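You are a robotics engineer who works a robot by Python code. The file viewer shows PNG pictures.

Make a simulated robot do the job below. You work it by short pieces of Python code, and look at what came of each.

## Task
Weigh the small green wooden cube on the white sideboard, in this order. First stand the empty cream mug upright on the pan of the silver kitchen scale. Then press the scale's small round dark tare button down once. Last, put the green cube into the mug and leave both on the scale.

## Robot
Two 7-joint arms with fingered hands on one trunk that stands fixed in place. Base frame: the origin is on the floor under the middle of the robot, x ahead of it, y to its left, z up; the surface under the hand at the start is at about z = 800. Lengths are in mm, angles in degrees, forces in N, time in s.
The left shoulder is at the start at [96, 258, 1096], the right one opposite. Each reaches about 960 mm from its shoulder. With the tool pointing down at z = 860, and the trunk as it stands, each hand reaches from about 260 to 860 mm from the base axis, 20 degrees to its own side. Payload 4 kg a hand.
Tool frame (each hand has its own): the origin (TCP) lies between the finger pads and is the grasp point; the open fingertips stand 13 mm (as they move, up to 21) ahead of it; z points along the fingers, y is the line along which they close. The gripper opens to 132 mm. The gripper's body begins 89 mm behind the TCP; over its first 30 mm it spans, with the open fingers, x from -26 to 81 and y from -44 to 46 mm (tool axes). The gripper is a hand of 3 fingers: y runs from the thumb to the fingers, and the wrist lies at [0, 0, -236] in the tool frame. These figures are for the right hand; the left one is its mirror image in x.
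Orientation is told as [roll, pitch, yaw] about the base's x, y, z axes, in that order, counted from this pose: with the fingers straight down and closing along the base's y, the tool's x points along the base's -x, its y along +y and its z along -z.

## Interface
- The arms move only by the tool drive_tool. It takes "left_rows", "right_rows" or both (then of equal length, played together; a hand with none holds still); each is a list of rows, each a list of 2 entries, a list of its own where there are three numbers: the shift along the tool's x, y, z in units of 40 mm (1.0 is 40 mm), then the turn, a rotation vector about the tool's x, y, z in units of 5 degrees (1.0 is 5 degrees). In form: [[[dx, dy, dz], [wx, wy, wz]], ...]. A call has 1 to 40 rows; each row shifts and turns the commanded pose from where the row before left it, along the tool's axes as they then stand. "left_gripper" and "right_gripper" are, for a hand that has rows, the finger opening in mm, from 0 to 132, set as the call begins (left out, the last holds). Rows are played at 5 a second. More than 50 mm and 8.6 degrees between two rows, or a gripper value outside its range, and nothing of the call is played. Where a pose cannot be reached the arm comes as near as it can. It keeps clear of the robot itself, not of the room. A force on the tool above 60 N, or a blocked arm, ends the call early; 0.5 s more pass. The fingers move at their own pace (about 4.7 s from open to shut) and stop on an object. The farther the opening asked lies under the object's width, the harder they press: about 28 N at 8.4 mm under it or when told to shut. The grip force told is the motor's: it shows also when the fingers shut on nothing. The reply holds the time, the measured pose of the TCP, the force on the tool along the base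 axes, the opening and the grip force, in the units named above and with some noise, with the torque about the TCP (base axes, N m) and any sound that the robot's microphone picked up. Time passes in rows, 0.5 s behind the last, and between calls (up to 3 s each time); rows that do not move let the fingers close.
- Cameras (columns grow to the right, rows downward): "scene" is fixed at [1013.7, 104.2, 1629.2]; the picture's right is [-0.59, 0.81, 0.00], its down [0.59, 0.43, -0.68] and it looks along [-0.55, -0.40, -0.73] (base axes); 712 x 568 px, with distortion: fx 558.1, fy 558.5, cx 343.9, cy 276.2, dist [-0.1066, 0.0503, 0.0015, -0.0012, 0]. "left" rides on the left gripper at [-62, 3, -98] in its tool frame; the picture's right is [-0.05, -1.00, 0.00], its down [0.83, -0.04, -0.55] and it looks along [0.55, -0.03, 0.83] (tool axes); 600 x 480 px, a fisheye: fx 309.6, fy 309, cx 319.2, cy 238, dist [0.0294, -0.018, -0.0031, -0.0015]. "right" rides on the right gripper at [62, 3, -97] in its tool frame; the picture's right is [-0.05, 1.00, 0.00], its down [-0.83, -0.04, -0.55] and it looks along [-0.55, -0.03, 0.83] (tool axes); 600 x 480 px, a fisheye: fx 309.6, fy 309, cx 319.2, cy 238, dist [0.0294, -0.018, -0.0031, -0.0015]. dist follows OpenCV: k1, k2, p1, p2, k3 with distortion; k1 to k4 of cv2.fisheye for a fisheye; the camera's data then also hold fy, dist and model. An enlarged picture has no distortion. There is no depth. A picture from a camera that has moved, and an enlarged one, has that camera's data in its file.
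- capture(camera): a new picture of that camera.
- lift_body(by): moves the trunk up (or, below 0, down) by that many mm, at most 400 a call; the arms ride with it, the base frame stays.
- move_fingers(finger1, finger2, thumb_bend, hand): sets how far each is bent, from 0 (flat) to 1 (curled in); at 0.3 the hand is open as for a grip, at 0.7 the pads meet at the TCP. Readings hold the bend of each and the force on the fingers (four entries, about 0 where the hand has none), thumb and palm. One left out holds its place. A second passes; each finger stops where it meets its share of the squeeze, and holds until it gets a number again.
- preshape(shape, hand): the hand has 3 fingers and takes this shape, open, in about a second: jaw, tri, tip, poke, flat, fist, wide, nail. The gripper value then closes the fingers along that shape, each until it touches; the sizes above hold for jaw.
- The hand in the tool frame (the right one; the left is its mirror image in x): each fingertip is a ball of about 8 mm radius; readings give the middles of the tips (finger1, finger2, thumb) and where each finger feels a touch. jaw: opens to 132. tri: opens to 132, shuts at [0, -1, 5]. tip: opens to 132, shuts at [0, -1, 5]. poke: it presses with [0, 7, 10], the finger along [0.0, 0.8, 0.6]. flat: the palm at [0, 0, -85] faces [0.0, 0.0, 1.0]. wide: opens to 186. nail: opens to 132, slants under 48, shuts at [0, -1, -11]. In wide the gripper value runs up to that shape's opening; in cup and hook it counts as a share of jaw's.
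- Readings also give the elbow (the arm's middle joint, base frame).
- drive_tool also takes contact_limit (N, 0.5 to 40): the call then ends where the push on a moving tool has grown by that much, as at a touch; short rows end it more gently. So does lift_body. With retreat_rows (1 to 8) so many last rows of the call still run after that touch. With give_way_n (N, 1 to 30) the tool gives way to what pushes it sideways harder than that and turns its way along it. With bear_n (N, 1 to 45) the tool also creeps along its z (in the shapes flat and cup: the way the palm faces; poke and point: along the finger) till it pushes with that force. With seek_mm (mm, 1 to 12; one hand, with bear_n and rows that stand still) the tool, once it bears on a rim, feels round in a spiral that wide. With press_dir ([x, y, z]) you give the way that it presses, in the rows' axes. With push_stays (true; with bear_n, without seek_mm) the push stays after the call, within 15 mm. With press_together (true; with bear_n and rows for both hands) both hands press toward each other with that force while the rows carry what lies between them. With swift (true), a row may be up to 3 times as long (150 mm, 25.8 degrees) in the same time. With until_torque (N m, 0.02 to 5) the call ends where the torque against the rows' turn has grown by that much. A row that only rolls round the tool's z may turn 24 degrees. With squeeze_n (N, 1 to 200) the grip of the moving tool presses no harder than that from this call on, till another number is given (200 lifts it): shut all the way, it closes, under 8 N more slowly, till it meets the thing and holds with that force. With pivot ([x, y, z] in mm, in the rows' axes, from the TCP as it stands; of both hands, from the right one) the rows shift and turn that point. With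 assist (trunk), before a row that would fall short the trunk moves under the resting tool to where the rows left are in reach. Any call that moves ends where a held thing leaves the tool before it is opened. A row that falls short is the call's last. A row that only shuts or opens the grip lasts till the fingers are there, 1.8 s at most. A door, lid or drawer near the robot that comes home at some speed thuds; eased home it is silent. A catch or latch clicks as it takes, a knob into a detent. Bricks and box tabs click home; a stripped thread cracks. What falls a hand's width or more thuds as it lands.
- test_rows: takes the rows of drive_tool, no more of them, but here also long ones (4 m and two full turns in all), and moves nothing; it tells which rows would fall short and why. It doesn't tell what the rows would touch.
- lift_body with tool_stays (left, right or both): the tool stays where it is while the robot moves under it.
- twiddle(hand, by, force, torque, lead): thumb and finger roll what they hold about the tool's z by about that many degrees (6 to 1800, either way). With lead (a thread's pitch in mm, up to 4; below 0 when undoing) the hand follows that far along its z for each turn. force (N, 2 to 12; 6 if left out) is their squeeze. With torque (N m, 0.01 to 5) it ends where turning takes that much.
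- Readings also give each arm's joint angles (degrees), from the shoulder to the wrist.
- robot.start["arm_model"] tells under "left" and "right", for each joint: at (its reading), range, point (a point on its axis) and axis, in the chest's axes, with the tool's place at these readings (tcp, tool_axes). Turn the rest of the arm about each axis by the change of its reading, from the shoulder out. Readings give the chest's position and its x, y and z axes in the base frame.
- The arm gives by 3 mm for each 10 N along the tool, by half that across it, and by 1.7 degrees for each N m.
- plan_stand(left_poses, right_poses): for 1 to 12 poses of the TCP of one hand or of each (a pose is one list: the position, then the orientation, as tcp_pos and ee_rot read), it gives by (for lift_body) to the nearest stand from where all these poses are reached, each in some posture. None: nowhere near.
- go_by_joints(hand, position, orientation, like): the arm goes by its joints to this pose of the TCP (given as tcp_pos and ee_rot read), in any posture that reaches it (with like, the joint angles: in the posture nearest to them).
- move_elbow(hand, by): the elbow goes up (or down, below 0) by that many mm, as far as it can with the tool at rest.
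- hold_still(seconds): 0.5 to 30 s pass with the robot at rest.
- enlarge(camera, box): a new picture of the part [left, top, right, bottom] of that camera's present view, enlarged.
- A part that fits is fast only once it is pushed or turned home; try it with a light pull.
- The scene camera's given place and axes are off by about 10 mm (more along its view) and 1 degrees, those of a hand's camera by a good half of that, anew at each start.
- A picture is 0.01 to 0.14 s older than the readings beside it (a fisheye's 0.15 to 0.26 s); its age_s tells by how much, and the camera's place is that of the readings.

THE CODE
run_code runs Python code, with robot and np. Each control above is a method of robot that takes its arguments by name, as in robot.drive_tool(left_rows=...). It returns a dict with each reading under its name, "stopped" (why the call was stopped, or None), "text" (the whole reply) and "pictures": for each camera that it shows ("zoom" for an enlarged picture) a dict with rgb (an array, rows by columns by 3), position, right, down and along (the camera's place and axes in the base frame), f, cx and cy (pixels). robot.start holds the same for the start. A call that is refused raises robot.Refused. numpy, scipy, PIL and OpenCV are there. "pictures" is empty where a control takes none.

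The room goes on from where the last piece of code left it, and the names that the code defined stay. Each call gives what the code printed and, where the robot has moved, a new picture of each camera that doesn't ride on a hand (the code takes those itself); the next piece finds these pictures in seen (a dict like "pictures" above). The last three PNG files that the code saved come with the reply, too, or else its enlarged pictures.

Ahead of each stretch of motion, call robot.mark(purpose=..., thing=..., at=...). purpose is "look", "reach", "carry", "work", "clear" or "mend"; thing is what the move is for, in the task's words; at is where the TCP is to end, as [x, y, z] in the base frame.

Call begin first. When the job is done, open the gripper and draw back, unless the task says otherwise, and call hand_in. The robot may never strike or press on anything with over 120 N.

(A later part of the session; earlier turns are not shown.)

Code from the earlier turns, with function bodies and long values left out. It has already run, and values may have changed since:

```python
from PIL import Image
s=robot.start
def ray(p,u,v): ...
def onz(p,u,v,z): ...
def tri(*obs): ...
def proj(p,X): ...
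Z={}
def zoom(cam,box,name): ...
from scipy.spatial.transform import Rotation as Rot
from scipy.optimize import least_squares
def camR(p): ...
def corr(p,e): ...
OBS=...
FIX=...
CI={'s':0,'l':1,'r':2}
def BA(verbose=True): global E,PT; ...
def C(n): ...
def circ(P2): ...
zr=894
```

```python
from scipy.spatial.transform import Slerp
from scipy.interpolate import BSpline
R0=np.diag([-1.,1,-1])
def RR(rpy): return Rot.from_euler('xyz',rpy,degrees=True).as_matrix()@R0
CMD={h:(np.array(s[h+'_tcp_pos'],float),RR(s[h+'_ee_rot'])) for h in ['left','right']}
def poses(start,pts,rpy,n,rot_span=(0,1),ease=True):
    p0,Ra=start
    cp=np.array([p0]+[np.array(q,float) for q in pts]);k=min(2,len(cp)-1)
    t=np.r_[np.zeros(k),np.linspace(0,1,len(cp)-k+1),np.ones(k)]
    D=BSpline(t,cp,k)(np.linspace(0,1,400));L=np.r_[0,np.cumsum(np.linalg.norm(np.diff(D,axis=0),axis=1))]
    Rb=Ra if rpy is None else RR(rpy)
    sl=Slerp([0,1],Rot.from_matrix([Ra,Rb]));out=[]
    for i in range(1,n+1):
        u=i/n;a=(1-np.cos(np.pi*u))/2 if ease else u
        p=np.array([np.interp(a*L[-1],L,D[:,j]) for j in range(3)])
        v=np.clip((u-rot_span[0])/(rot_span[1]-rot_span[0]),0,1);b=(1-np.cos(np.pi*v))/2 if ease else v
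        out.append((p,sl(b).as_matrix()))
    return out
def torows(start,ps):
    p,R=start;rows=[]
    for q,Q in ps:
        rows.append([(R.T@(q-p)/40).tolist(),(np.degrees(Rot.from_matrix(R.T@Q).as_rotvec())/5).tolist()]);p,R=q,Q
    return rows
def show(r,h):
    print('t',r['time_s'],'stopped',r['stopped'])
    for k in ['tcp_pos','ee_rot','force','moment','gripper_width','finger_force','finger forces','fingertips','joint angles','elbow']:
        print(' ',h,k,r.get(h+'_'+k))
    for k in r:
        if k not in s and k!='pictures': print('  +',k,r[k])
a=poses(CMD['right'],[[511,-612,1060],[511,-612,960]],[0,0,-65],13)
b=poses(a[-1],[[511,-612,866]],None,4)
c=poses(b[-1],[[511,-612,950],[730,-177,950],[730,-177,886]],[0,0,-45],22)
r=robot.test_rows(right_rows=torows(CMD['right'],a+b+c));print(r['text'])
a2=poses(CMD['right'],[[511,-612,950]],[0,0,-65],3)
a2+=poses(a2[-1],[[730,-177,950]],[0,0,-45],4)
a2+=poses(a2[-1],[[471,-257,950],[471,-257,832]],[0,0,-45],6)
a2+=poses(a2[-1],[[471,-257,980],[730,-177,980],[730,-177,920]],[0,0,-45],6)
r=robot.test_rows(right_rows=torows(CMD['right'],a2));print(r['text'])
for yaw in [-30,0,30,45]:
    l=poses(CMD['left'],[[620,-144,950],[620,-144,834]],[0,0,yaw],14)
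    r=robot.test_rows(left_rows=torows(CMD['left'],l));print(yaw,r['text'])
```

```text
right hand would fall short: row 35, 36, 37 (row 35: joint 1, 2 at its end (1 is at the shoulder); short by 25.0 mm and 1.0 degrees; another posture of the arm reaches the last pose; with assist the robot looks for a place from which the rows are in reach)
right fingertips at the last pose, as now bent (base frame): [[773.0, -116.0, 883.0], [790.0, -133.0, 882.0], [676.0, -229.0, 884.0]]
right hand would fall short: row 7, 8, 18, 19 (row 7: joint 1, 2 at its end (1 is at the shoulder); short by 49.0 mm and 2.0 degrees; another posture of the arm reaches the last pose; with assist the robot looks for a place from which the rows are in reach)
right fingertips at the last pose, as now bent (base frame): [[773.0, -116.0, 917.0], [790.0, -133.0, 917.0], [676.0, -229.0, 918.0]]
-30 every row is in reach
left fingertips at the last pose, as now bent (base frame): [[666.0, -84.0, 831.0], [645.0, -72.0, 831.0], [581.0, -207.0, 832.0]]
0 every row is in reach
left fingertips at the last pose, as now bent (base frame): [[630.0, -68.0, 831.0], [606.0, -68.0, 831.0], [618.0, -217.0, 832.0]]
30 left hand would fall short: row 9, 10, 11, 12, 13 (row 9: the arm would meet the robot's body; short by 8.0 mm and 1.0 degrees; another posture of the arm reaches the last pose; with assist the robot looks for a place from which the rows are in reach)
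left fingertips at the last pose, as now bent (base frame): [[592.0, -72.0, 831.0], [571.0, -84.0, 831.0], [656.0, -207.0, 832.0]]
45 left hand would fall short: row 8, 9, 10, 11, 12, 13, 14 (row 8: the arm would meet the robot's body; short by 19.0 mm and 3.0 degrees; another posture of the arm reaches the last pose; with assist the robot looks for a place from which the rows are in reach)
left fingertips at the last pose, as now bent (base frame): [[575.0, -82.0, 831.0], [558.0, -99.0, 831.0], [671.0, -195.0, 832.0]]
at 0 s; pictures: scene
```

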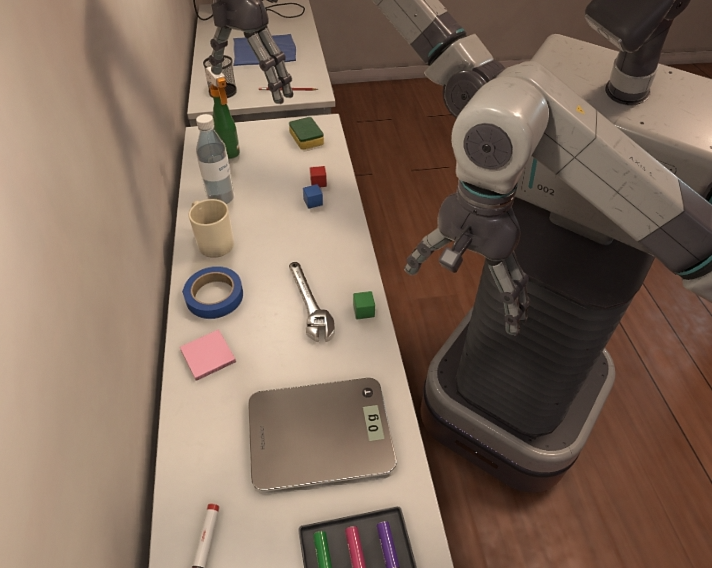

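```python
AM=s['arm_model']
CH=[np.array(s['chest position']),np.array(s['chest axes']).T]
def fk(h,q):
    m=AM[h];R=np.eye(3);t=np.zeros(3);pts=[]
    for i in range(7):
        p=np.array(m['point'][i]);ax=np.array(m['axis'][i]);ax=ax/np.linalg.norm(ax)
        pts.append(R@p+t)
        Ri=Rot.from_rotvec(ax*np.radians(q[i]-m['at'][i])).as_matrix()
        t=R@(p-Ri@p)+t;R=R@Ri
    tcp=R@np.array(m['tcp'])+t;T=R@np.array(m['tool_axes']).T
    return CH[0]+CH[1]@tcp,CH[1]@T,np.array([CH[0]+CH[1]@p for p in pts])
def ik(h,p,R,q0,w=0.02):
    rg=np.array(AM[h]['range']);q0=np.clip(np.array(q0,float),rg[:,0]+.01,rg[:,1]-.01)
    def f(q):
        a,B,_=fk(h,q);return np.r_[a-p,200*Rot.from_matrix(B.T@R).as_rotvec(),w*(q-q0)]
    o=least_squares(f,q0,bounds=(rg[:,0],rg[:,1]));return o.x,np.linalg.norm(o.fun[:6])
q0=np.array(s['right_joint angles'])
print(fk('right',q0))
print(fk('left',s['left_joint angles']))
for like in [[60,70,0,60,0,90,88],[80,60,-20,60,0,90,88],[50,60,0,70,-20,100,88],[100,60,-30,60,0,90,88]]:
    q,e=ik('right',np.array([505,-606,985.]),RR([0,0,-65]),like)
    print('q',q,round(e,2),'elbow',fk('right',q)[2][3])
    for u in np.linspace(0,1,9):
        p,R,pts=fk('right',q0+(q-q0)*u)
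        print('   ',p,np.round(R[:,2],2).tolist(),'wall',round((1254-(p[0]-p[1]))/1.414),round((1254-(pts[5][0]-pts[5][1]))/1.414),'el',pts[3])
```

```text
(array([ 440. , -507.2, 1188.4]), array([[-1.,  0.,  0.],
       [ 0.,  1., -0.],
       [-0., -0., -1.]]), array([[  94.7, -184.4, 1096. ],
       [  94.7, -257.9, 1096. ],
       [  83.6, -341.5, 1153.3],
       [  88.3, -535. , 1294.8],
       [ 195.6, -564.5, 1347.9],
       [ 438.8, -507. , 1424.8],
       [ 439.1, -507.1, 1369.8]]))
(array([ 563.4,  -36.3, 1100. ]), array([[-1.,  0.,  0.],
       [ 0.,  1., -0.],
       [-0., -0., -1.]]), array([[  94.8,  184.9, 1096. ],
       [  94.8,  258.4, 1095.9],
       [ 193.6,  274.5, 1114.7],
       [ 426.4,  283.6, 1171.6],
       [ 470. ,  182.9, 1227.7],
       [ 562.5,  -36.2, 1336.3],
       [ 562.7,  -36.3, 1281.3]]))
q [ 10.3 124.8 -15.5  81.4 -51.6  78.  138.7] 0.01 elbow [ 140.1 -541.5 1280. ]
    [ 440.  -507.2 1188.4] [0.01, -0.0, -1.0] wall 217 218 el [  88.3 -535.  1294.8]
    [ 455.1 -516.8 1164.8] [0.0, 0.01, -1.0] wall 199 198 el [  95.3 -535.8 1293.8]
    [ 468.4 -527.2 1140.3] [0.0, 0.02, -1.0] wall 183 180 el [ 102.2 -536.6 1292.5]
    [ 479.7 -538.3 1115.1] [0.0, 0.02, -1.0] wall 167 163 el [ 108.9 -537.5 1290.9]
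    [ 489.  -550.3 1089.5] [0.0, 0.03, -1.0] wall 152 148 el [ 115.5 -538.3 1289.2]
    [ 496.2 -563.  1063.4] [0.0, 0.03, -1.0] wall 138 134 el [ 121.9 -539.1 1287.2]
    [ 501.3 -576.6 1037.2] [0.0, 0.02, -1.0] wall 125 122 el [ 128.2 -539.9 1285. ]
    [ 504.3 -590.9 1011. ] [0.0, 0.01, -1.0] wall 112 111 el [ 134.2 -540.7 1282.6]
    [ 505. -606.  985.] [0.0, 0.0, -1.0] wall 101 101 el [ 140.1 -541.5 1280. ]
q [ 10.2 125.3 -15.9  81.5 -51.   77.6 138.5] 0.02 elbow [ 140.6 -540.2 1281.9]
    [ 440.  -507.2 1188.4] [0.01, -0.0, -1.0] wall 217 218 el [  88.3 -535.  1294.8]
    [ 455.2 -516.7 1164.7] [0.0, 0.01, -1.0] wall 200 198 el [  95.3 -535.6 1294. ]
    [ 468.5 -526.9 1140.1] [0.0, 0.02, -1.0] wall 183 180 el [ 102.2 -536.3 1293. ]
    [ 479.8 -538.  1114.9] [0.0, 0.03, -1.0] wall 167 163 el [ 109.  -536.9 1291.7]
    [ 489.1 -549.9 1089.3] [0.0, 0.03, -1.0] wall 152 148 el [ 115.6 -537.6 1290.1]
    [ 496.3 -562.7 1063.2] [0.0, 0.03, -1.0] wall 138 134 el [ 122.1 -538.2 1288.4]
    [ 501.4 -576.3 1037.1] [0.0, 0.02, -1.0] wall 125 122 el [ 128.5 -538.9 1286.4]
    [ 504.3 -590.7 1010.9] [0.0, 0.01, -1.0] wall 112 111 el [ 134.6 -539.5 1284.3]
    [ 505. -606.  985.] [0.0, 0.0, -1.0] wall 101 101 el [ 140.6 -540.2 1281.9]
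q [ 12.3 114.3  -5.5  80.1 -64.6  86.4 143.7] 0.01 elbow [ 132.5 -568.8 1231.2]
    [ 440.  -507.2 1188.4] [0.01, -0.0, -1.0] wall 217 218 el [  88.3 -535.  1294.8]
    [ 453.7 -519.6 1166.1] [0.01, 0.01, -1.0] wall 199 199 el [  95.4 -539.9 1288. ]
    [ 465.9 -532.  1142.6] [0.01, 0.01, -1.0] wall 181 181 el [ 102.1 -544.5 1280.8]
    [ 476.6 -544.5 1118.3] [0.01, 0.01, -1.0] wall 165 164 el [ 108.3 -549.1 1273.2]
    [ 485.7 -557.  1093. ] [0.01, 0.01, -1.0] wall 149 149 el [ 114.1 -553.4 1265.3]
    [ 493.1 -569.4 1066.9] [0.01, 0.01, -1.0] wall 135 135 el [ 119.4 -557.5 1257.2]
    [ 498.9 -581.8 1040.2] [0.01, 0.01, -1.0] wall 123 122 el [ 124.3 -561.5 1248.7]
    [ 502.8 -594.  1012.8] [0.0, 0.01, -1.0] wall 111 111 el [ 128.6 -565.2 1240.1]
    [ 505. -606.  985.] [0.0, 0.0, -1.0] wall 101 101 el [ 132.5 -568.8 1231.2]
q [ 10.  125.9 -16.5  81.6 -50.2  77.1 138.1] 0.02 elbow [ 141.4 -538.1 1284.8]
    [ 440.  -507.2 1188.4] [0.01, -0.0, -1.0] wall 217 218 el [  88.3 -535.  1294.8]
    [ 455.3 -516.4 1164.6] [0.0, 0.01, -1.0] wall 200 198 el [  95.4 -535.4 1294.4]
    [ 468.6 -526.5 1139.9] [0.0, 0.02, -1.0] wall 183 180 el [ 102.3 -535.8 1293.7]
    [ 480.  -537.5 1114.7] [0.0, 0.03, -1.0] wall 167 163 el [ 109.2 -536.1 1292.8]
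    [ 489.3 -549.3 1089. ] [0.0, 0.03, -1.0] wall 152 148 el [ 115.9 -536.5 1291.6]
    [ 496.5 -562.1 1062.9] [0.0, 0.03, -1.0] wall 138 134 el [ 122.5 -536.9 1290.2]
    [ 501.6 -575.9 1036.8] [0.0, 0.02, -1.0] wall 125 122 el [ 128.9 -537.3 1288.6]
    [ 504.4 -590.5 1010.8] [0.0, 0.01, -1.0] wall 113 111 el [ 135.3 -537.7 1286.8]
    [ 505. -606.  985.] [0.0, 0.0, -1.0] wall 101 101 el [ 141.4 -538.1 1284.8]
at 0 s; pictures: none, as the robot has not moved
```

```python
rng=np.random.default_rng(0)
def allik(h,p,rpy,n=40):
    rg=np.array(AM[h]['range']);out=[]
    for i in range(n):
        q,e=ik(h,np.array(p,float),RR(rpy),rng.uniform(rg[:,0],rg[:,1]),w=0.005)
        if e<1: out.append(q)
    out.sort(key=lambda q:(q[5]>0,q[1]))
    last=None
    for q in out:
        if last is None or np.abs(q-last).max()>6:
            print('  ',q,'el',fk(h,q)[2][3]);last=q
    return out
for p,rpy in [([505,-606,985],[0,0,-65]),([730,-177,930],[0,0,-45]),([471,-257,832],[0,0,-45])]:
    print(p);allik('right',p,rpy,30)
```

```text
[505, -606, 985]
   [ 122.5   -7.9   93.3   79.5 -107.2  -92.3  -96.5] el [ 420.1 -242.4 1196.8]
   [  98.2   -2.5   62.6   79.3  -77.3 -115.   -97.3] el [ 434.5 -271.2 1070.3]
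   [ 157.6    4.3  136.3   85.4 -155.6  -65.5  -74.6] el [ 317.3 -305.2 1349.9]
   [ -49.8   92.2   82.2  100.9   94.3 -106.9  -11.3] el [ 136.6 -596.1 1111.1]
   [  -1.4   94.2   31.5  100.8   96.9 -104.   -11.6] el [ 132.  -595.4 1127.8]
   [ 17.3 107.2   2.9 100.4 107.9 -91.9 -14.2] el [ 121.9 -581.9 1199.2]
   [123.7  -9.6  88.9 100.3  71.1  90.8  64. ] el [ 416.5 -232.1 1205.8]
   [ 97.7  -4.2  65.3 100.9  93.1 115.   60.6] el [ 434.3 -261.4 1065.5]
   [170.   15.6 132.   91.9  10.   60.5 100.7] el [ 249.4 -371.7 1377.8]
   [  60.4   80.4  -18.7   79.3 -102.7  115.   146.7] el [ 163.1 -591.1 1070.3]
   [ 154.5   85.2 -125.    79.1  -89.1  104.8  147.8] el [ 143.7 -594.1 1125.6]
   [ 136.2   85.8 -105.    79.1  -90.9  106.3  147.8] el [ 145.9 -594.4 1117.5]
   [-29.6  94.6  59.5  79.1 -89.5 105.2 147.8] el [ 144.2 -594.2 1123.6]
   [-22.2  95.   51.3  79.1 -88.6 104.5 147.8] el [ 143.2 -594.  1127.5]
   [ -9.2  96.4  36.3  79.1 -86.4 102.8 147.7] el [ 140.9 -593.3 1137. ]
[730, -177, 930]
   [  88.6   18.9  -51.9   73.5   63.6 -115.    -1.7] el [ 416.  -344.7 1021.8]
   [ 128.    23.1 -115.8   73.6  115.1  -81.3   -1.2] el [ 397.8 -365.2 1209.7]
   [106.2  27.  -81.3  74.8  88.6 -99.2   2.8] el [ 411.3 -384.3 1107.5]
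   [112.6  27.3 -91.2  74.7  96.  -94.    2.6] el [ 408.1 -385.7 1137.4]
   [ 135.4   15.2 -147.    55.9  -37.1   74.6  152.4] el [ 394.7 -330.3 1241.1]
   [  99.4   23.   -63.9   52.2 -109.3  105.3  160.4] el [ 418.2 -364.3 1078.2]
[471, -257, 832]
   [  45.8   52.6  -32.8  137.    69.9 -115.    17.7] el [ 229.8 -517.5  920.9]
   [-25.6 125.8  32.7 137.4  99.2 -61.8  22. ] el [ 253.1 -523.5 1240.1]
   [-13.7 147.   18.6 136.7 115.1 -42.   15. ] el [ 260.4 -434.5 1336.3]
   [-15.9 147.    8.9 119.  -52.3  43.2 168.5] el [ 268.9 -438.8 1326.9]
at 0 s; pictures: none, as the robot has not moved
```

```python
for yaw in [-65,-70]:
  for like in [[95,84,-58,79,-97,110,147],[110,84,-75,79,-94,108,147]]:
    q,e=ik('right',np.array([505,-609,965.]),RR([0,0,yaw]),like,w=0.05)
    print('q',q,round(e,2),'elbow',fk('right',q)[2][3])
    for u in np.linspace(0,1,9):
        p,R,pts=fk('right',q0+(q-q0)*u)
        th=p+R@[0,-75,4]
        print('   ',p,np.round(R[:,2],2).tolist(),'wall',round((1254-(p[0]-p[1]))/1.414),round((1254-(pts[5][0]-pts[5][1]))/1.414),round((1254-(th[0]-th[1]))/1.414),'thumb',th,'el',pts[3])
for p,yaw in [([511,-612,866],-65),([511,-612,940],-65),([620,-400,950],-45),([730,-177,940],-25),([730,-177,886],-25),([730,-177,960],-25),([600,-220,960],10),([471,-257,900],45),([471,-257,832],45),([600,-220,980],25),([730,-177,930],0)]:
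    q,e=ik('right',np.array(p,float),RR([0,0,yaw]),q,w=0.05);print(p,yaw,q,round(e,1),fk('right',q)[2][3])
ql=np.array(s['left_joint angles'])
for p,yaw in [([595,-90,1000],-10),([620,-144,900],-20),([620,-144,834],-20),([620,-144,834],-45)]:
    ql,e=ik('left',np.array(p,float),RR([0,0,yaw]),ql,w=0.05);print(p,yaw,ql,round(e,1),fk('left',ql)[2][3])
```

```text
q [ 91.9  86.4 -60.4  79.6 -93.9 106.1 147.4] 0.01 elbow [ 145.2 -595.2 1100.2]
    [ 440.  -507.2 1188.4] [0.01, -0.0, -1.0] wall 217 218 164 thumb [ 440.  -582.2 1184.5] el [  88.3 -535.  1294.8]
    [ 425.6 -554.7 1165.9] [0.03, 0.02, -1.0] wall 194 195 153 thumb [ 409.6 -627.8 1159.8] el [  69.  -552.7 1265.7]
    [ 415.9 -591.1 1135.4] [0.05, 0.05, -1.0] wall 175 175 147 thumb [ 386.3 -659.6 1126.8] el [  57.9 -567.7 1233.9]
    [ 413.4 -616.1 1100. ] [0.05, 0.07, -1.0] wall 159 156 144 thumb [ 372.6 -678.3 1089.5] el [  55.3 -579.8 1201.8]
    [ 418.8 -630.2 1063.4] [0.05, 0.09, -1.0] wall 145 139 141 thumb [ 369.2 -685.5 1052.1] el [  60.9 -588.9 1171.2]
    [ 432.  -634.5 1029. ] [0.04, 0.09, -0.99] wall 133 123 138 thumb [ 375.7 -683.1 1018.2] el [  74.  -594.9 1144.3]
    [ 451.9 -630.9  999.7] [0.02, 0.08, -1.0] wall 121 111 134 thumb [ 390.6 -673.3  990.7] el [  93.6 -597.9 1122.6]
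    [ 476.8 -621.6  977.9] [0.01, 0.05, -1.0] wall 110 103 130 thumb [ 411.7 -658.4  971.3] el [ 117.9 -598.  1107.6]
    [ 505. -609.  965.] [-0.0, -0.0, -1.0] wall 99 99 125 thumb [ 437.  -640.7  961. ] el [ 145.2 -595.2 1100.2]
q [107.5  86.8 -77.1  79.6 -92.7 105.2 147.5] 0.01 elbow [ 143.9 -595.3 1105.2]
    [ 440.  -507.2 1188.4] [0.01, -0.0, -1.0] wall 217 218 164 thumb [ 440.  -582.2 1184.5] el [  88.3 -535.  1294.8]
    [ 420.6 -560.3 1165.3] [0.04, 0.03, -1.0] wall 193 195 154 thumb [ 403.5 -633.1 1158.5] el [  63.4 -553.1 1263.9]
    [ 407.4 -599.6 1131.9] [0.06, 0.06, -1.0] wall 175 174 149 thumb [ 376.1 -667.1 1121.8] el [  48.9 -568.4 1229.5]
    [ 403.5 -624.7 1092.7] [0.06, 0.1, -0.99] wall 160 154 147 thumb [ 361.  -685.3 1080.1] el [  45.1 -580.6 1194.6]
    [ 409.9 -636.7 1052.9] [0.06, 0.12, -0.99] wall 147 136 145 thumb [ 359.  -690.2 1039.3] el [  51.6 -589.7 1162.3]
    [ 425.7 -637.8 1017.1] [0.04, 0.13, -0.99] wall 135 121 142 thumb [ 368.5 -684.8 1004.4] el [  66.9 -595.6 1135.4]
    [ 448.7 -631.   989.1] [0.03, 0.12, -0.99] wall 123 109 138 thumb [ 386.9 -672.5  978.6] el [  89.2 -598.4 1115.9]
    [ 476.  -620.2  971.3] [0.01, 0.07, -1.0] wall 112 101 132 thumb [ 410.8 -656.7  964. ] el [ 115.8 -598.2 1105.6]
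    [ 505. -609.  965.] [-0.0, -0.0, -1.0] wall 99 99 125 thumb [ 437.  -640.7  961. ] el [ 143.9 -595.3 1105.2]
q [ 91.9  86.4 -60.3  79.6 -93.9 106.1 152.4] 0.01 elbow [ 145.2 -595.2 1100.2]
    [ 440.  -507.2 1188.4] [0.01, -0.0, -1.0] wall 217 218 164 thumb [ 440.  -582.2 1184.5] el [  88.3 -535.  1294.8]
    [ 425.6 -554.7 1165.9] [0.03, 0.02, -1.0] wall 194 195 154 thumb [ 408.8 -627.6 1159.8] el [  69.  -552.7 1265.7]
    [ 416.  -591.1 1135.4] [0.05, 0.05, -1.0] wall 175 175 149 thumb [ 384.8 -658.9 1126.7] el [  57.9 -567.7 1233.9]
    [ 413.4 -616.1 1100. ] [0.05, 0.07, -1.0] wall 159 156 146 thumb [ 370.6 -676.9 1089.4] el [  55.3 -579.8 1201.8]
    [ 418.8 -630.2 1063.4] [0.05, 0.09, -1.0] wall 145 139 144 thumb [ 366.8 -683.3 1052.1] el [  60.9 -588.9 1171.2]
    [ 432.  -634.5 1029. ] [0.04, 0.09, -0.99] wall 133 123 142 thumb [ 373.1 -680.  1018.4] el [  74.  -594.9 1144.3]
    [ 451.9 -630.9  999.7] [0.02, 0.08, -1.0] wall 121 111 139 thumb [ 387.9 -669.2  991. ] el [  93.6 -597.9 1122.6]
    [ 476.8 -621.6  977.9] [0.01, 0.05, -1.0] wall 110 103 135 thumb [ 409.1 -653.4  971.5] el [ 117.9 -598.  1107.6]
    [ 505. -609.  965.] [-0.0, -0.0, -1.0] wall 99 99 131 thumb [ 434.5 -634.7  961. ] el [ 145.2 -595.2 1100.2]
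q [107.5  86.8 -77.1  79.6 -92.7 105.2 152.5] 0.01 elbow [ 143.9 -595.3 1105.2]
    [ 440.  -507.2 1188.4] [0.01, -0.0, -1.0] wall 217 218 164 thumb [ 440.  -582.2 1184.5] el [  88.3 -535.  1294.8]
    [ 420.6 -560.3 1165.3] [0.04, 0.03, -1.0] wall 193 195 154 thumb [ 402.7 -632.9 1158.5] el [  63.4 -553.1 1263.9]
    [ 407.4 -599.6 1131.9] [0.06, 0.06, -1.0] wall 175 174 151 thumb [ 374.6 -666.3 1121.7] el [  48.9 -568.4 1229.5]
    [ 403.5 -624.7 1092.7] [0.06, 0.1, -0.99] wall 160 154 149 thumb [ 359.  -683.9 1080.1] el [  45.1 -580.6 1194.6]
    [ 409.9 -636.7 1052.9] [0.06, 0.12, -0.99] wall 147 136 148 thumb [ 356.7 -687.9 1039.4] el [  51.6 -589.7 1162.3]
    [ 425.7 -637.8 1017.1] [0.04, 0.13, -0.99] wall 135 121 146 thumb [ 366.  -681.6 1004.7] el [  67.  -595.6 1135.4]
    [ 448.7 -631.   989.1] [0.03, 0.12, -0.99] wall 123 109 142 thumb [ 384.3 -668.4  979. ] el [  89.2 -598.4 1115.9]
    [ 476.  -620.2  971.3] [0.01, 0.07, -1.0] wall 112 101 137 thumb [ 408.2 -651.6  964.3] el [ 115.8 -598.2 1105.6]
    [ 505. -609.  965.] [-0.0, 0.0, -1.0] wall 99 99 131 thumb [ 434.5 -634.7  961. ] el [ 143.9 -595.3 1105.2]
[511, -612, 866] -65 [100.   88.1 -83.8  80.5 -90.4  91.1 147.4] 0.0 [ 137.4 -596.3 1095.6]
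[511, -612, 940] -65 [105.8  86.7 -79.   79.1 -92.2 101.6 147.1] 0.0 [ 144.7 -595.2 1102.7]
[620, -400, 950] -45 [107.   61.6 -79.5  79.3 -91.4 102.2 152.6] 0.0 [ 282.9 -542.  1108.3]
[730, -177, 940] -25 [108.2  24.6 -81.8  51.2 -93.7  99.3 141.5] 0.1 [ 415.6 -371.2 1118.4]
[730, -177, 886] -25 [104.   25.5 -82.8  52.8 -94.8  94.8 142.1] 0.0 [ 414.6 -376.  1094.1]
[730, -177, 960] -25 [109.8  24.1 -81.4  50.1 -93.4 100.9 141.1] 0.0 [ 415.9 -368.  1127.8]
[600, -220, 960] 10 [107.5  46.8 -79.1  87.7 -88.7 102.8 121.2] 0.0 [ 349.1 -484.4 1113.1]
[471, -257, 900] 45 [101.9  67.2 -80.3 116.4 -88.1  96.6  94.2] 0.0 [ 254.9 -559.  1092.5]
[471, -257, 832] 45 [ 96.3  67.6 -84.3 116.7 -94.   89.3  93.9] 0.0 [ 251.8 -559.9 1075. ]
[600, -220, 980] 25 [110.2  46.4 -79.9  86.8 -87.1 104.  106. ] 0.0 [ 349.8 -482.5 1124.7]
[730, -177, 930] 0 [108.1  24.9 -83.6  51.6 -92.6  97.8 116.7] 0.1 [ 415.1 -372.8 1117. ]
[595, -90, 1000] -10 [ 109.4    2.5  -74.3   80.9   92.  -106.3  159.3] 0.0 [ 433.8  243.  1130.6]
[620, -144, 900] -20 [103.6  -6.9 -81.9  68.   85.6 -97.1 144.5] 0.0 [ 428.2  186.7 1092.4]
[620, -144, 834] -20 [ 98.6  -6.5 -85.9  68.2  82.3 -92.1 144.4] 0.0 [ 426.8  188.5 1061.1]
[620, -144, 834] -45 [ 99.2  -6.5 -86.6  68.2  83.1 -91.6 119.4] 0.0 [ 427.2  188.9 1063.9]
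at 0 s; pictures: none, as the robot has not moved
```

```python
HP=np.array([[0,-75,4],[12,74,5],[-12,74,5],[0,-70,-40],[0,70,-40],[0,0,-100],[62,0,-97],[0,-46,-110],[0,46,-110]],float)
OFF=np.array(s['right_tcp_pos'])-fk('right',q0)[0]
def clear(qa,qb):
    mb=1e9;mw=1e9;dev=0
    pa=fk('right',qa)[0]+OFF;pb=fk('right',qb)[0]+OFF
    for u in np.linspace(0,1,25):
        p,R,pts=fk('right',qa+(qb-qa)*u);p=p+OFF;X=p+HP@R.T
        for x in X:
            d=np.hypot(x[0]-392,x[1]+718)
            mb=min(mb,np.hypot(max(d-16,0),max(x[2]-1011,0))-10,np.hypot(max(d-33,0),max(x[2]-960,0))-10)
            mw=min(mw,(1254-(x[0]-x[1]))/1.414-10)
        dev=max(dev,np.linalg.norm(np.cross(p-pa,(pb-pa)/np.linalg.norm(pb-pa))))
    return round(mb),round(mw),round(dev)
for tp in [[515,-595,975],[525,-585,975],[530,-575,985],[540,-570,990],[535,-560,1000]]:
    for like in [[60,80,-25,79,-100,112,147],[80,80,-45,79,-97,110,147]]:
        q,e=ik('right',np.array(tp,float)-OFF,RR([0,0,-65]),like,w=0.05)
        print(tp,q,round(e,1),clear(q0,q),fk('right',q)[2][3])
```

```text
[515, -595, 975] [  63.1   80.7  -23.3   80.9 -100.9  113.7  149.1] 0.0 (31, 55, 67) [ 163.9 -591.1 1072.8]
[515, -595, 975] [ 80.1  83.9 -44.4  80.7 -96.2 110.1 149.7] 0.0 (22, 55, 81) [ 156.5 -593.3 1092.1]
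[525, -585, 975] [  65.7   78.1  -24.3   80.5 -102.9  115.   150.1] 0.0 (33, 55, 74) [ 176.8 -587.5 1065.8]
[525, -585, 975] [ 80.9  81.7 -44.2  80.4 -97.4 110.9 150.9] 0.0 (25, 55, 86) [ 168.2 -590.9 1087.8]
[530, -575, 985] [  74.5   78.2  -33.4   80.4 -101.2  115.   151.7] 0.1 (34, 59, 84) [ 182.5 -586.8 1074.8]
[530, -575, 985] [ 82.5  79.9 -43.8  80.3 -98.4 112.9 152.1] 0.0 (29, 59, 91) [ 177.9 -588.5 1086.1]
[540, -570, 990] [  81.5   77.   -40.3   78.8 -101.1  115.   152.1] 0.1 (30, 55, 95) [ 192.6 -584.2 1079.6]
[540, -570, 990] [  84.2   77.5  -43.8   78.8 -100.1  114.3  152.2] 0.0 (29, 55, 97) [ 191.1 -584.8 1083.7]
[535, -560, 1000] [ 87.   78.1 -46.2  80.5 -98.6 115.  154.1] 0.2 (36, 66, 98) [ 188.9 -585.6 1088.2]
[535, -560, 1000] [ 87.3  78.1 -46.5  80.5 -98.5 115.  154.1] 0.0 (36, 66, 98) [ 189.  -585.6 1088.6]
at 0 s; pictures: none, as the robot has not moved
```

```python
for tp,pit in [([525,-580,1030],-8),([525,-580,1050],-10),([525,-570,1050],-12),([520,-570,1070],-14),([525,-565,1030],-8),([525,-565,1030],0),([515,-560,1050],-10)]:
    for like in [[60,80,-25,79,-100,112,147],[75,80,-40,79,-97,110,147]]:
        q,e=ik('right',np.array(tp,float)-OFF,RR([0,0,0]) if False else Rot.from_euler('y',pit,degrees=True).as_matrix()@RR([0,0,-60]),like,w=0.05)
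        print(tp,pit,q,round(e,1),clear(q0,q),fk('right',q)[2][3])
for via in [[446,-510,1000],[430,-520,980],[480,-500,1000],[420,-560,1000]]:
    a=poses(CMD['right'],[via,[511,-612,950]],[0,0,-65],14)
    b=poses(a[-1],[[511,-612,866]],None,4)
    c=poses(b[-1],[[511,-612,950],[730,-177,960]],[0,0,-25],22)
    r=robot.test_rows(right_rows=torows(CMD['right'],a+b+c));print(via,r['text'][:170])
```

```text
[525, -580, 1030] -8 [  67.3   80.8  -20.1   83.7 -100.   113.5  146.7] 0.0 (55, 65, 67) [ 164.2 -591.4 1079.6]
[525, -580, 1030] -8 [ 79.5  83.7 -35.7  83.6 -96.1 110.4 147.1] 0.0 (47, 65, 77) [ 155.7 -593.5 1095.2]
[525, -580, 1050] -10 [  69.7   80.3  -19.3   83.6 -100.5  114.6  146.6] 0.0 (62, 65, 68) [ 166.6 -591.  1081.4]
[525, -580, 1050] -10 [ 81.3  83.4 -34.4  83.5 -96.5 111.4 147.1] 0.0 (54, 65, 78) [ 157.  -593.2 1097. ]
[525, -570, 1050] -12 [ 66.8  82.6 -18.4  86.5 -97.5 111.1 148.7] 0.0 (71, 72, 62) [ 155.2 -593.4 1086.4]
[525, -570, 1050] -12 [ 80.   85.3 -34.5  86.4 -94.2 108.4 149. ] 0.0 (61, 72, 74) [ 146.9 -594.9 1100.2]
[520, -570, 1070] -14 [ 68.   83.4 -17.2  87.  -96.7 111.6 148.9] 0.0 (80, 76, 60) [ 151.2 -594.2 1091. ]
[520, -570, 1070] -14 [ 81.4  85.9 -33.3  86.9 -93.7 109.  149.1] 0.0 (70, 76, 73) [ 142.9 -595.5 1103.6]
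[525, -565, 1030] -8 [ 67.2  80.3 -20.1  85.8 -99.4 113.7 149.1] 0.0 (62, 75, 68) [ 166.2 -590.9 1078. ]
[525, -565, 1030] -8 [ 79.4  83.4 -35.7  85.7 -95.5 110.5 149.5] 0.0 (54, 75, 78) [ 157.2 -593.2 1094.4]
[525, -565, 1030] 0 [110.8  80.3 -70.4  79.5 -93.8 115.  148.6] 0.5 (31, 75, 111) [ 179.8 -587.6 1115.3]
[525, -565, 1030] 0 [111.1  80.2 -70.7  79.5 -93.8 115.  148.6] 0.3 (31, 75, 111) [ 179.8 -587.6 1115.6]
[515, -560, 1050] -10 [ 67.   82.6 -18.5  88.  -96.8 113.4 150.4] 0.0 (75, 86, 62) [ 155.1 -593.4 1086.6]
[515, -560, 1050] -10 [ 80.2  85.3 -34.5  88.  -93.6 110.6 150.7] 0.0 (67, 86, 74) [ 146.9 -594.9 1100.4]
[446, -510, 1000] right hand would fall short: row 36, 37, 38, 39 (row 36: joint 1, 2 at its end (1 is at the shoulder); short by 10.0 mm and 1.0 degrees; another posture of the arm reache
[430, -520, 980] right hand would fall short: row 36, 37, 38, 39 (row 36: joint 1, 2 at its end (1 is at the shoulder); short by 9.0 mm and 1.0 degrees; another posture of the arm reaches
[480, -500, 1000] right hand would fall short: row 36, 37, 38, 39 (row 36: joint 2 at its end (1 is at the shoulder); short by 10.0 mm and 1.0 degrees; another posture of the arm reaches t
[420, -560, 1000] right hand would fall short: row 36, 37, 38, 39 (row 36: joint 1, 2 at its end (1 is at the shoulder); short by 10.0 mm and 1.0 degrees; another posture of the arm reache
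at 0 s; pictures: scene
```

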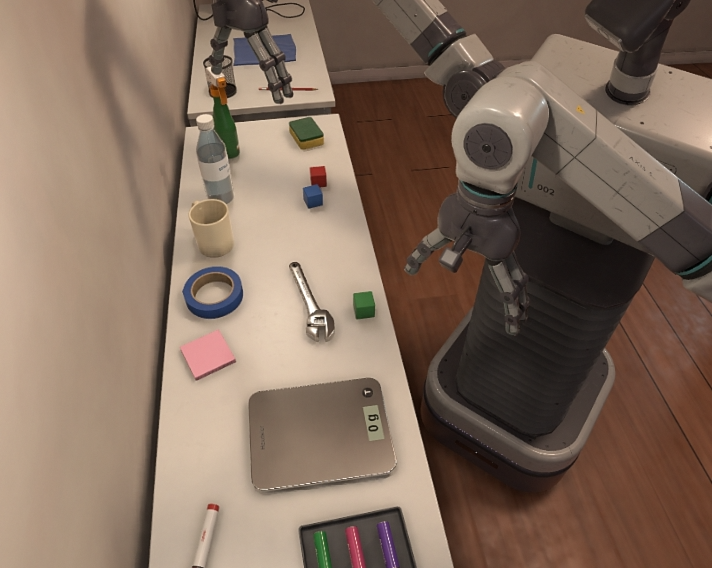

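```python
tp=np.array([515,-565,1055.]);Rt=Rot.from_euler('y',-12,degrees=True).as_matrix()@RR([0,0,-55])
eul=Rot.from_matrix(Rt@R0.T).as_euler('xyz',degrees=True)
q,e=ik('right',tp-OFF,Rt,[68,80,-25,86,-98,112,145],w=0.05)
print(eul,q,e,clear(q0,q))
robot.mark(purpose='reach',thing='empty cream mug',at=[511,-612,866])
r=robot.go_by_joints(hand='right',position=tp.tolist(),orientation=eul.tolist(),like=q.tolist())
show(r,'right');print(r['chest position'])
CMD['right']=(tp,Rt)
pc=robot.capture(camera='right')['pictures']['right'];Z['r1']=pc;Image.fromarray(pc['rgb']).save('r1.png')
u,v=proj(C('r1'),[511,-612,870])[0];print(u,v)
zoom('right',[int(u-85),int(v-85),int(u+85),int(v+85)],'r1_mug');
```

```text
[  9.9  -6.8 -55.6] [ 69.   85.7 -22.2  88.3 -94.  109.7 145. ] 0.01774522014990351 (74, 89, 60)
t 2.8 stopped None
  right tcp_pos [513.3, -566.4, 1055.5]
  right ee_rot [10.0, -6.6, -55.4]
  right force [0.0, 0.5, 0.2]
  right moment [-0.02, -0.02, 0.01]
  right gripper_width 131.8
  right finger_force 0.0
  right finger forces [0.0, 0.0, 0.1, 0.0, 0.0, 0.0]
  right fingertips [[12.5, 74.3, 5.3], [-11.4, 74.3, 5.1], [0.6, -75.4, 4.4]]
  right joint angles [67.1, 86.2, -20.8, 88.5, -93.5, 109.0, 144.8]
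  right elbow [139.5, -597.1, 1100.6]
[61.2, -2.3, 1105.5]
255.062011523146 143.2794922456664
at 3 s; pictures: scene, r1.png, r1_mug.png
```

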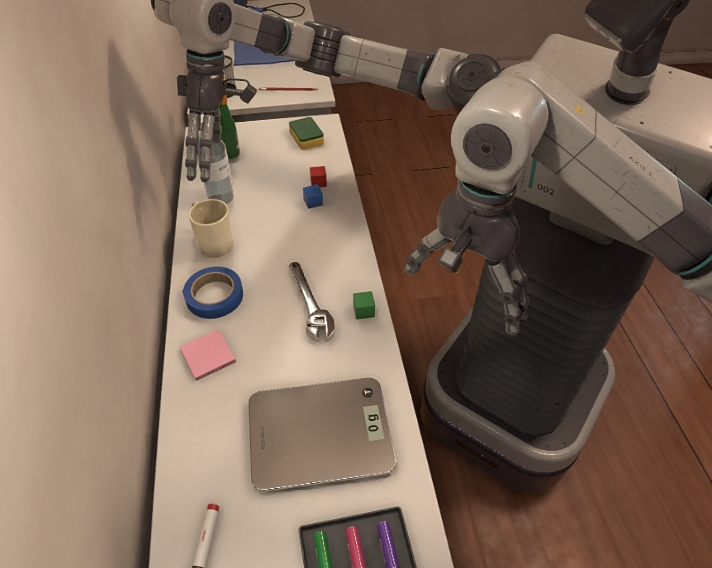

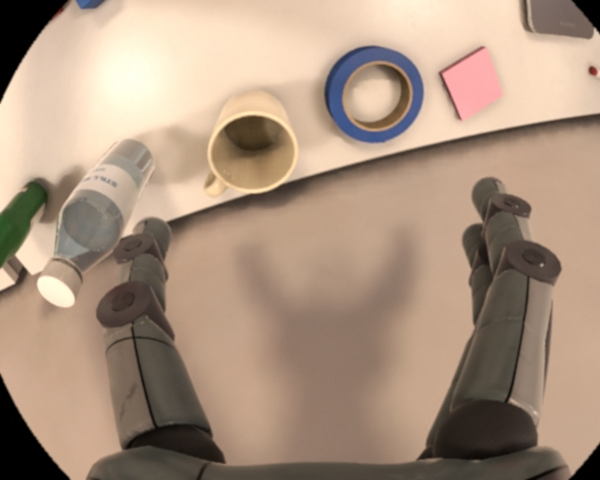

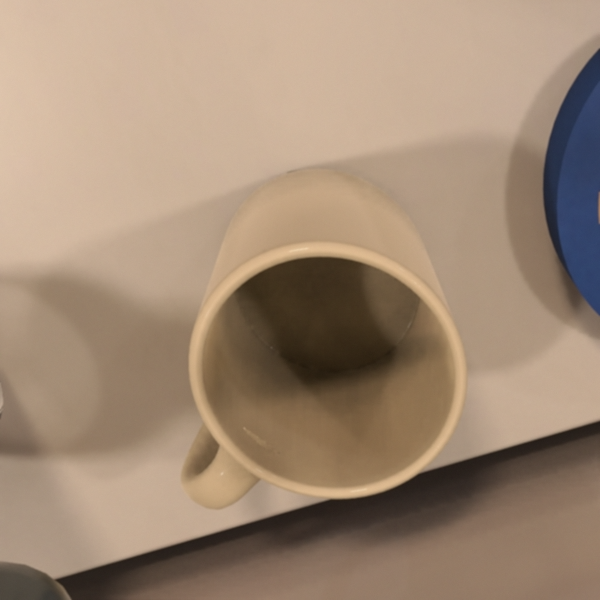

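```python
for z in [890,894,898]:
    print(z,circ([onz(C('r1_mug'),*q,z) for q in [(189,362),(322,241),(466,378),(338,499)]]))
print('handle',onz(C('r1_mug'),205,497,875))
zoom('right',[315,20,525,170],'r1_tape');zoom('right',[20,200,140,320],'r1_cap')
a=poses(CMD['right'],[[511,-612,985],[511,-612,930],[511,-612,866]],[0,0,-65],12,rot_span=(0,.65))
c=poses(a[-1],[[511,-612,945],[620,-400,950],[730,-177,945],[730,-177,895]],[0,0,-20],24,rot_span=(.15,.9))
r=robot.test_rows(right_rows=torows(CMD['right'],a+c));print(r['text'])
```

```text
890 (array([ 510.8, -615.5]), np.float64(41.065403688481084), array([-0.,  0., -0.,  0.]))
894 (array([ 510. , -613.9]), np.float64(40.43350078795173), array([-0.,  0., -0.,  0.]))
898 (array([ 509.2, -612.3]), np.float64(39.8015978874085), array([-0.,  0., -0.,  0.]))
handle [ 493.3 -679.1  875. ]
every row is in reach
right fingertips at the last pose, as now bent (base frame): [[744.0, -104.0, 890.0], [766.0, -112.0, 890.0], [704.0, -248.0, 891.0]]
at 3 s; pictures: scene, r1_tape.png, r1_cap.png
```

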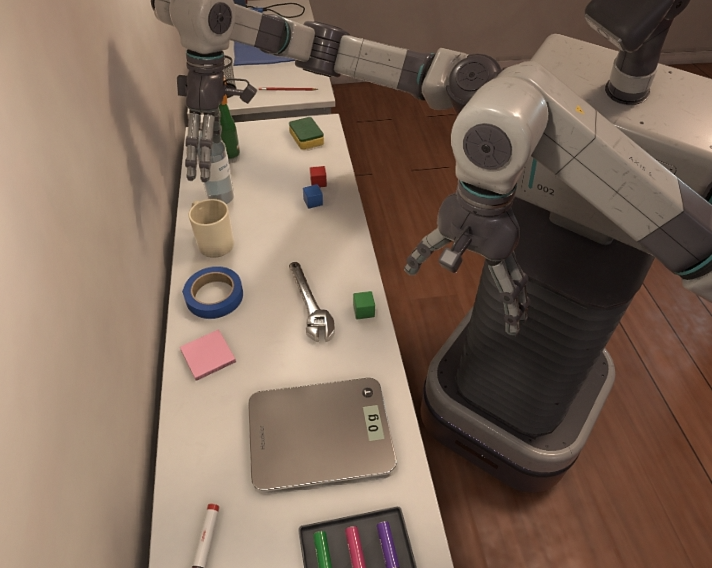

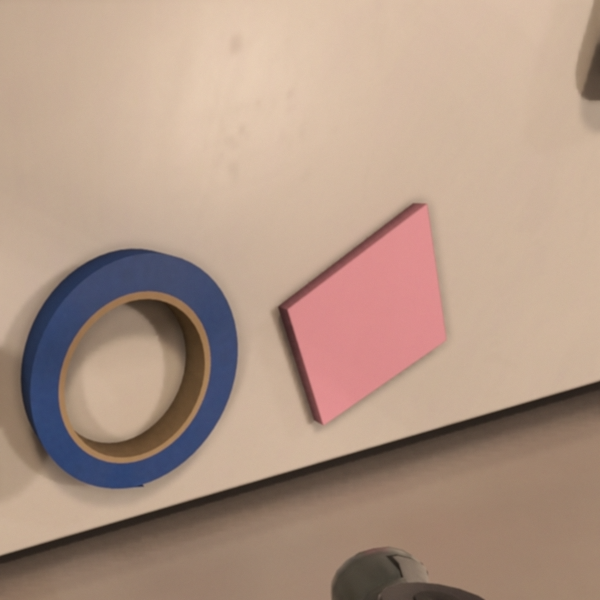

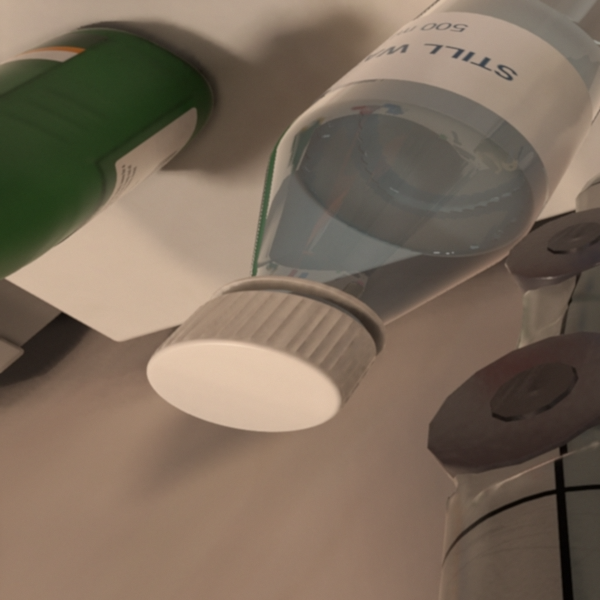

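```python
OBS['nA'].append(('r1_tape',287,308));OBS['nB'].append(('r1_tape',427,205));OBS['nC'].append(('r1_tape',447,339));OBS['nD'].append(('r1_tape',323,424))
OBS['tab'].append(('r1_tape',144,486));OBS['spot'].append(('r1_tape',236,43));OBS['cap'].append(('r1_cap',245,385));OBS['corner'].append(('r1_cap',119,342))
BA(False)
print({k:PT[k] for k in ['rim','button','c1','c3','spot','cap','H','d1']})
def drive(h,ps,**kw):
    r=robot.drive_tool(**{h+'_rows':torows(CMD[h],ps)},**kw)
    if r['stopped']: CMD[h]=(np.array(r[h+'_tcp_pos'],float),RR(r[h+'_ee_rot']))
    else: CMD[h]=ps[-1]
    show(r,h);return r
a=poses(CMD['right'],[[510.5,-613,985],[510.5,-613,930],[510.5,-613,866]],[0,0,-65],13,rot_span=(0,.62))
r=drive('right',a,right_gripper=108)
pc=robot.capture(camera='right')['pictures']['right'];Z['r2']=pc;Image.fromarray(pc['rgb']).save('r2.png')
zoom('scene',[130,90,300,280],'s2');
```

```text
[[5.69, 13.51, -1.36, -0.59, -0.94, -0.18], [1.49, 3.15, 3.8, -0.59, -0.73, -0.16], [-0.25, 0.29, -7.94, -0.07, 0.22, 0.22]]
{'rim': array([ 508. , -610.7,  894.9]), 'button': array([ 617.9, -144.6,  821.4]), 'c1': array([ 468.8, -281.8,  835.1]), 'c3': array([ 468.6, -233. ,  835. ]), 'spot': array([ 573. , -386.6,  801.2]), 'cap': array([ 390.8, -715.2, 1013.7]), 'H': array([ 794.6, -216.3,  819.7]), 'd1': array([ 643.7, -135.3,  818.3])}
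t 5.8 stopped None
  right tcp_pos [509.0, -613.0, 864.9]
  right ee_rot [0.0, 0.0, -65.1]
  right force [0.3, 0.4, -0.7]
  right moment [-0.01, -0.01, -0.03]
  right gripper_width 105.8
  right finger_force 0.0
  right finger forces [0.1, 0.1, 0.0, 0.0, 0.1, 0.0]
  right fingertips [[12.0, 61.1, 5.4], [-11.4, 61.0, 4.7], [0.3, -62.7, 3.9]]
  right joint angles [49.5, 88.7, -31.9, 82.2, -91.5, 92.2, 148.0]
  right elbow [132.9, -597.3, 1092.8]
  + right joints allow a turn about the tool's z of [20.0, -320.0]
at 6 s; pictures: scene, r2.png, s2.png
```

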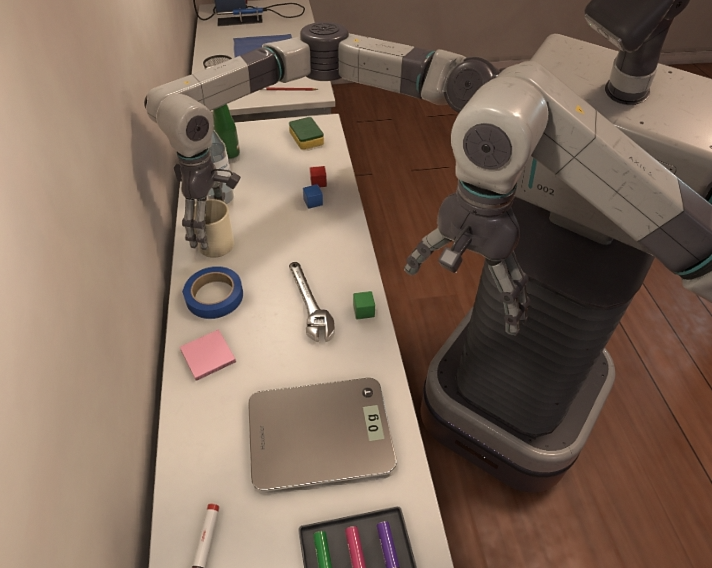

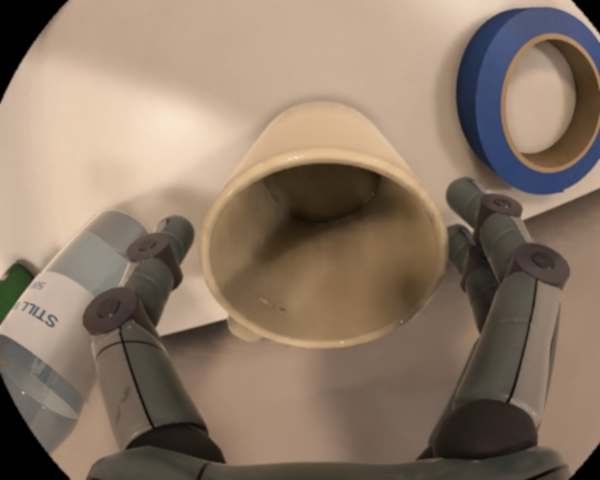

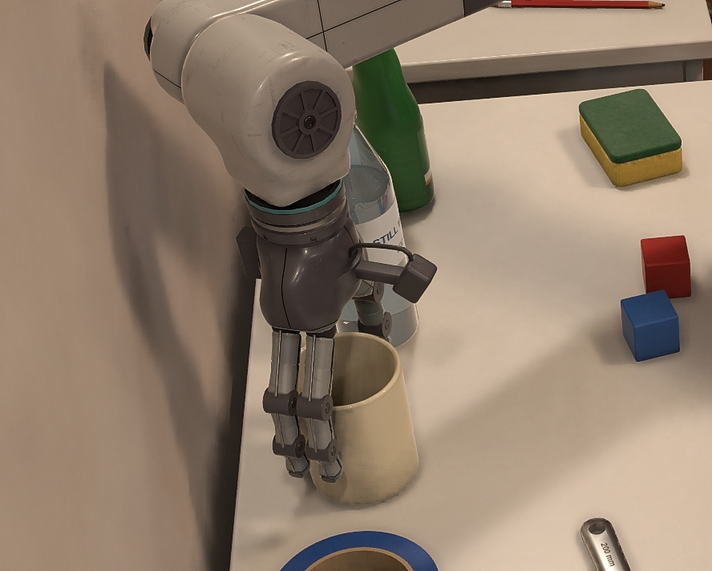

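```python
for z in [892,894,896]:
    c_,r_,e_=circ([onz(C('r2'),*q,z) for q in [(200,250),(320,148),(448,245),(330,348)]])
    print(z,c_,r_,e_, CMD['right'][1].T@(np.r_[c_,z]-np.array(r['right_tcp_pos'])))
print('scale',[onz(C('s_scale'),*q,818.5) for q in [(87,133),(541,75),(613,411),(101,480)]])
c=poses(CMD['right'],[[510,-611,935],[620,-400,945],[728,-176,935],[728,-176,893]],[0,0,-25],24,rot_span=(.15,.9))
print(robot.test_rows(right_rows=torows(CMD['right'],c))['text'])
```

```text
892 [ 511.2 -610. ] 40.96269209484421 [-0.1  0.2 -0.1  0.1] [  1.8   3.2 -27.1]
894 [ 510.5 -608.5] 39.88986978795502 [-0.1  0.2 -0.1  0.1] [  3.5   3.2 -29.1]
896 [ 509.8 -606.9] 38.817047481067014 [-0.1  0.2 -0.1  0.1] [  5.2   3.3 -31.1]
scale [array([ 735.1, -303.5,  818.5]), array([ 581.9, -148.7,  818.5]), array([701.1, -30.6, 818.5]), array([ 851.8, -185.5,  818.5])]
every row is in reach
right fingertips at the last pose, as now bent (base frame): [[743.0, -116.0, 888.0], [764.0, -126.0, 888.0], [701.0, -233.0, 889.0]]
at 6 s; pictures: scene
```

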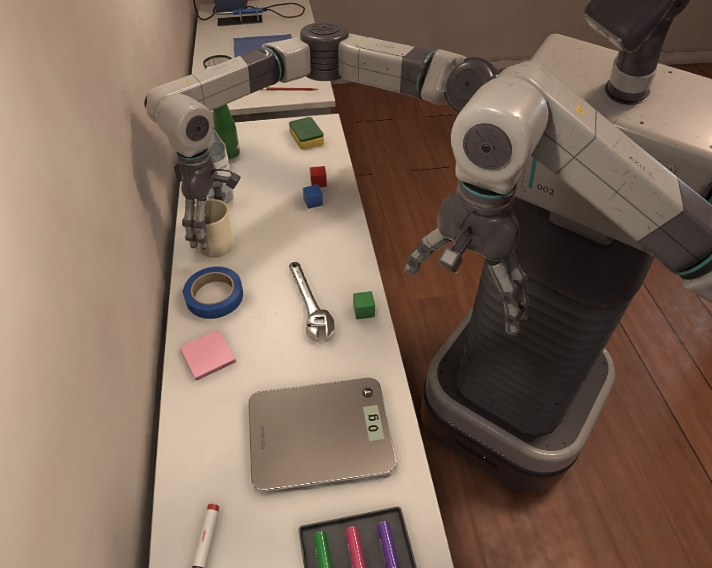

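```python
p,R=CMD['right'];g=p+R@[2.5,2,0]
a=poses(CMD['right'],[g],None,2);a+= [a[-1]]*6
r=drive('right',a,right_gripper=66,squeeze_n=22)
pc=robot.capture(camera='right')['pictures']['right'];Z['r3']=pc;Image.fromarray(pc['rgb']).save('r3.png')
```

```text
t 7.9 stopped None
  right tcp_pos [510.2, -610.5, 864.5]
  right ee_rot [0.1, 0.0, -65.0]
  right force [0.5, 0.9, -0.2]
  right moment [0.0, -0.06, -0.01]
  right gripper_width 70.2
  right finger_force 14.0
  right finger forces [7.4, 7.4, 0.0, 0.0, 13.8, 0.0]
  right fingertips [[11.9, 40.9, 4.1], [-11.6, 39.9, 5.2], [-0.7, -47.2, 4.0]]
  right joint angles [49.6, 88.5, -31.8, 82.5, -91.7, 92.3, 148.3]
  right elbow [130.8, -593.8, 1088.2]
  + left_mean force [-0.12, 0.14, -0.2]
  + right_mean force [0.51, 0.14, -0.04]
  + right_touch [[10.0, 36.3, 4.7], [-10.3, 35.2, 4.9], [1.1, -41.2, 3.8]]
  + right joints allow a turn about the tool's z of [20.0, -320.0]
at 8 s; pictures: scene, r3.png
```

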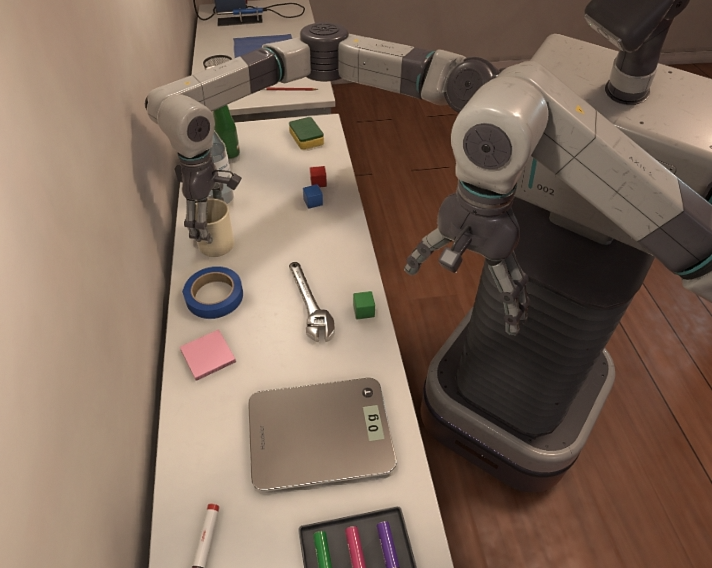

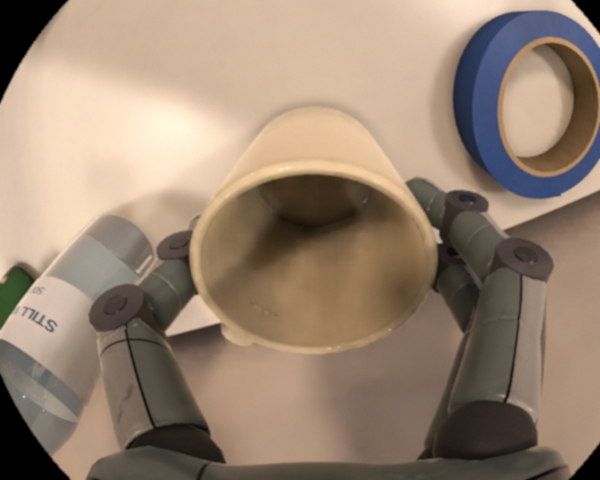

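```python
robot.mark(purpose='carry',thing='empty cream mug',at=[727,-175,884])
p=CMD['right'][0]
c=poses(CMD['right'],[[p[0],p[1],925],[p[0]+30,p[1]+60,945],[700,-230,945],[728,-175,930],[728,-175,896]],[0,0,-25],24,rot_span=(.18,.85))
print(np.array([q[0] for q in c[:9]]))
r=drive('right',c,right_gripper=62)
pc=robot.capture(camera='right')['pictures']['right'];Z['r4']=pc;Image.fromarray(pc['rgb']).save('r4.png')
pc=robot.capture(camera='left')['pictures']['left'];Z['l4']=pc;Image.fromarray(pc['rgb']).save('l4.png')
```

```text
[[ 511.3 -609.9  868.4]
 [ 511.4 -609.7  875.6]
 [ 511.8 -608.7  887.3]
 [ 513.3 -605.7  903.2]
 [ 517.4 -597.7  921.4]
 [ 526.1 -580.1  934.9]
 [ 538.3 -555.8  939.5]
 [ 551.8 -528.5  941.9]
 [ 566.5 -499.1  943.3]]
t 13.3 stopped None
  right tcp_pos [728.2, -174.8, 896.4]
  right ee_rot [0.1, -0.1, -25.1]
  right force [0.3, 0.2, -2.5]
  right moment [0.01, 0.0, 0.02]
  right gripper_width 69.1
  right finger_force 22.2
  right finger forces [10.6, 10.8, 0.1, 0.0, 20.8, 0.0]
  right fingertips [[11.9, 40.9, 4.1], [-11.6, 39.9, 5.2], [-0.6, -45.7, 4.1]]
  right joint angles [97.2, 25.2, -66.0, 56.8, -107.8, 102.5, 143.1]
  right elbow [415.0, -377.7, 1063.7]
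  + right_touch [[10.1, 36.0, 4.8], [-9.5, 35.4, 5.2], [1.2, -41.4, 3.4]]
  + right joints allow a turn about the tool's z of [30.0, -310.0]
at 13 s; pictures: scene, r4.png, l4.png
```

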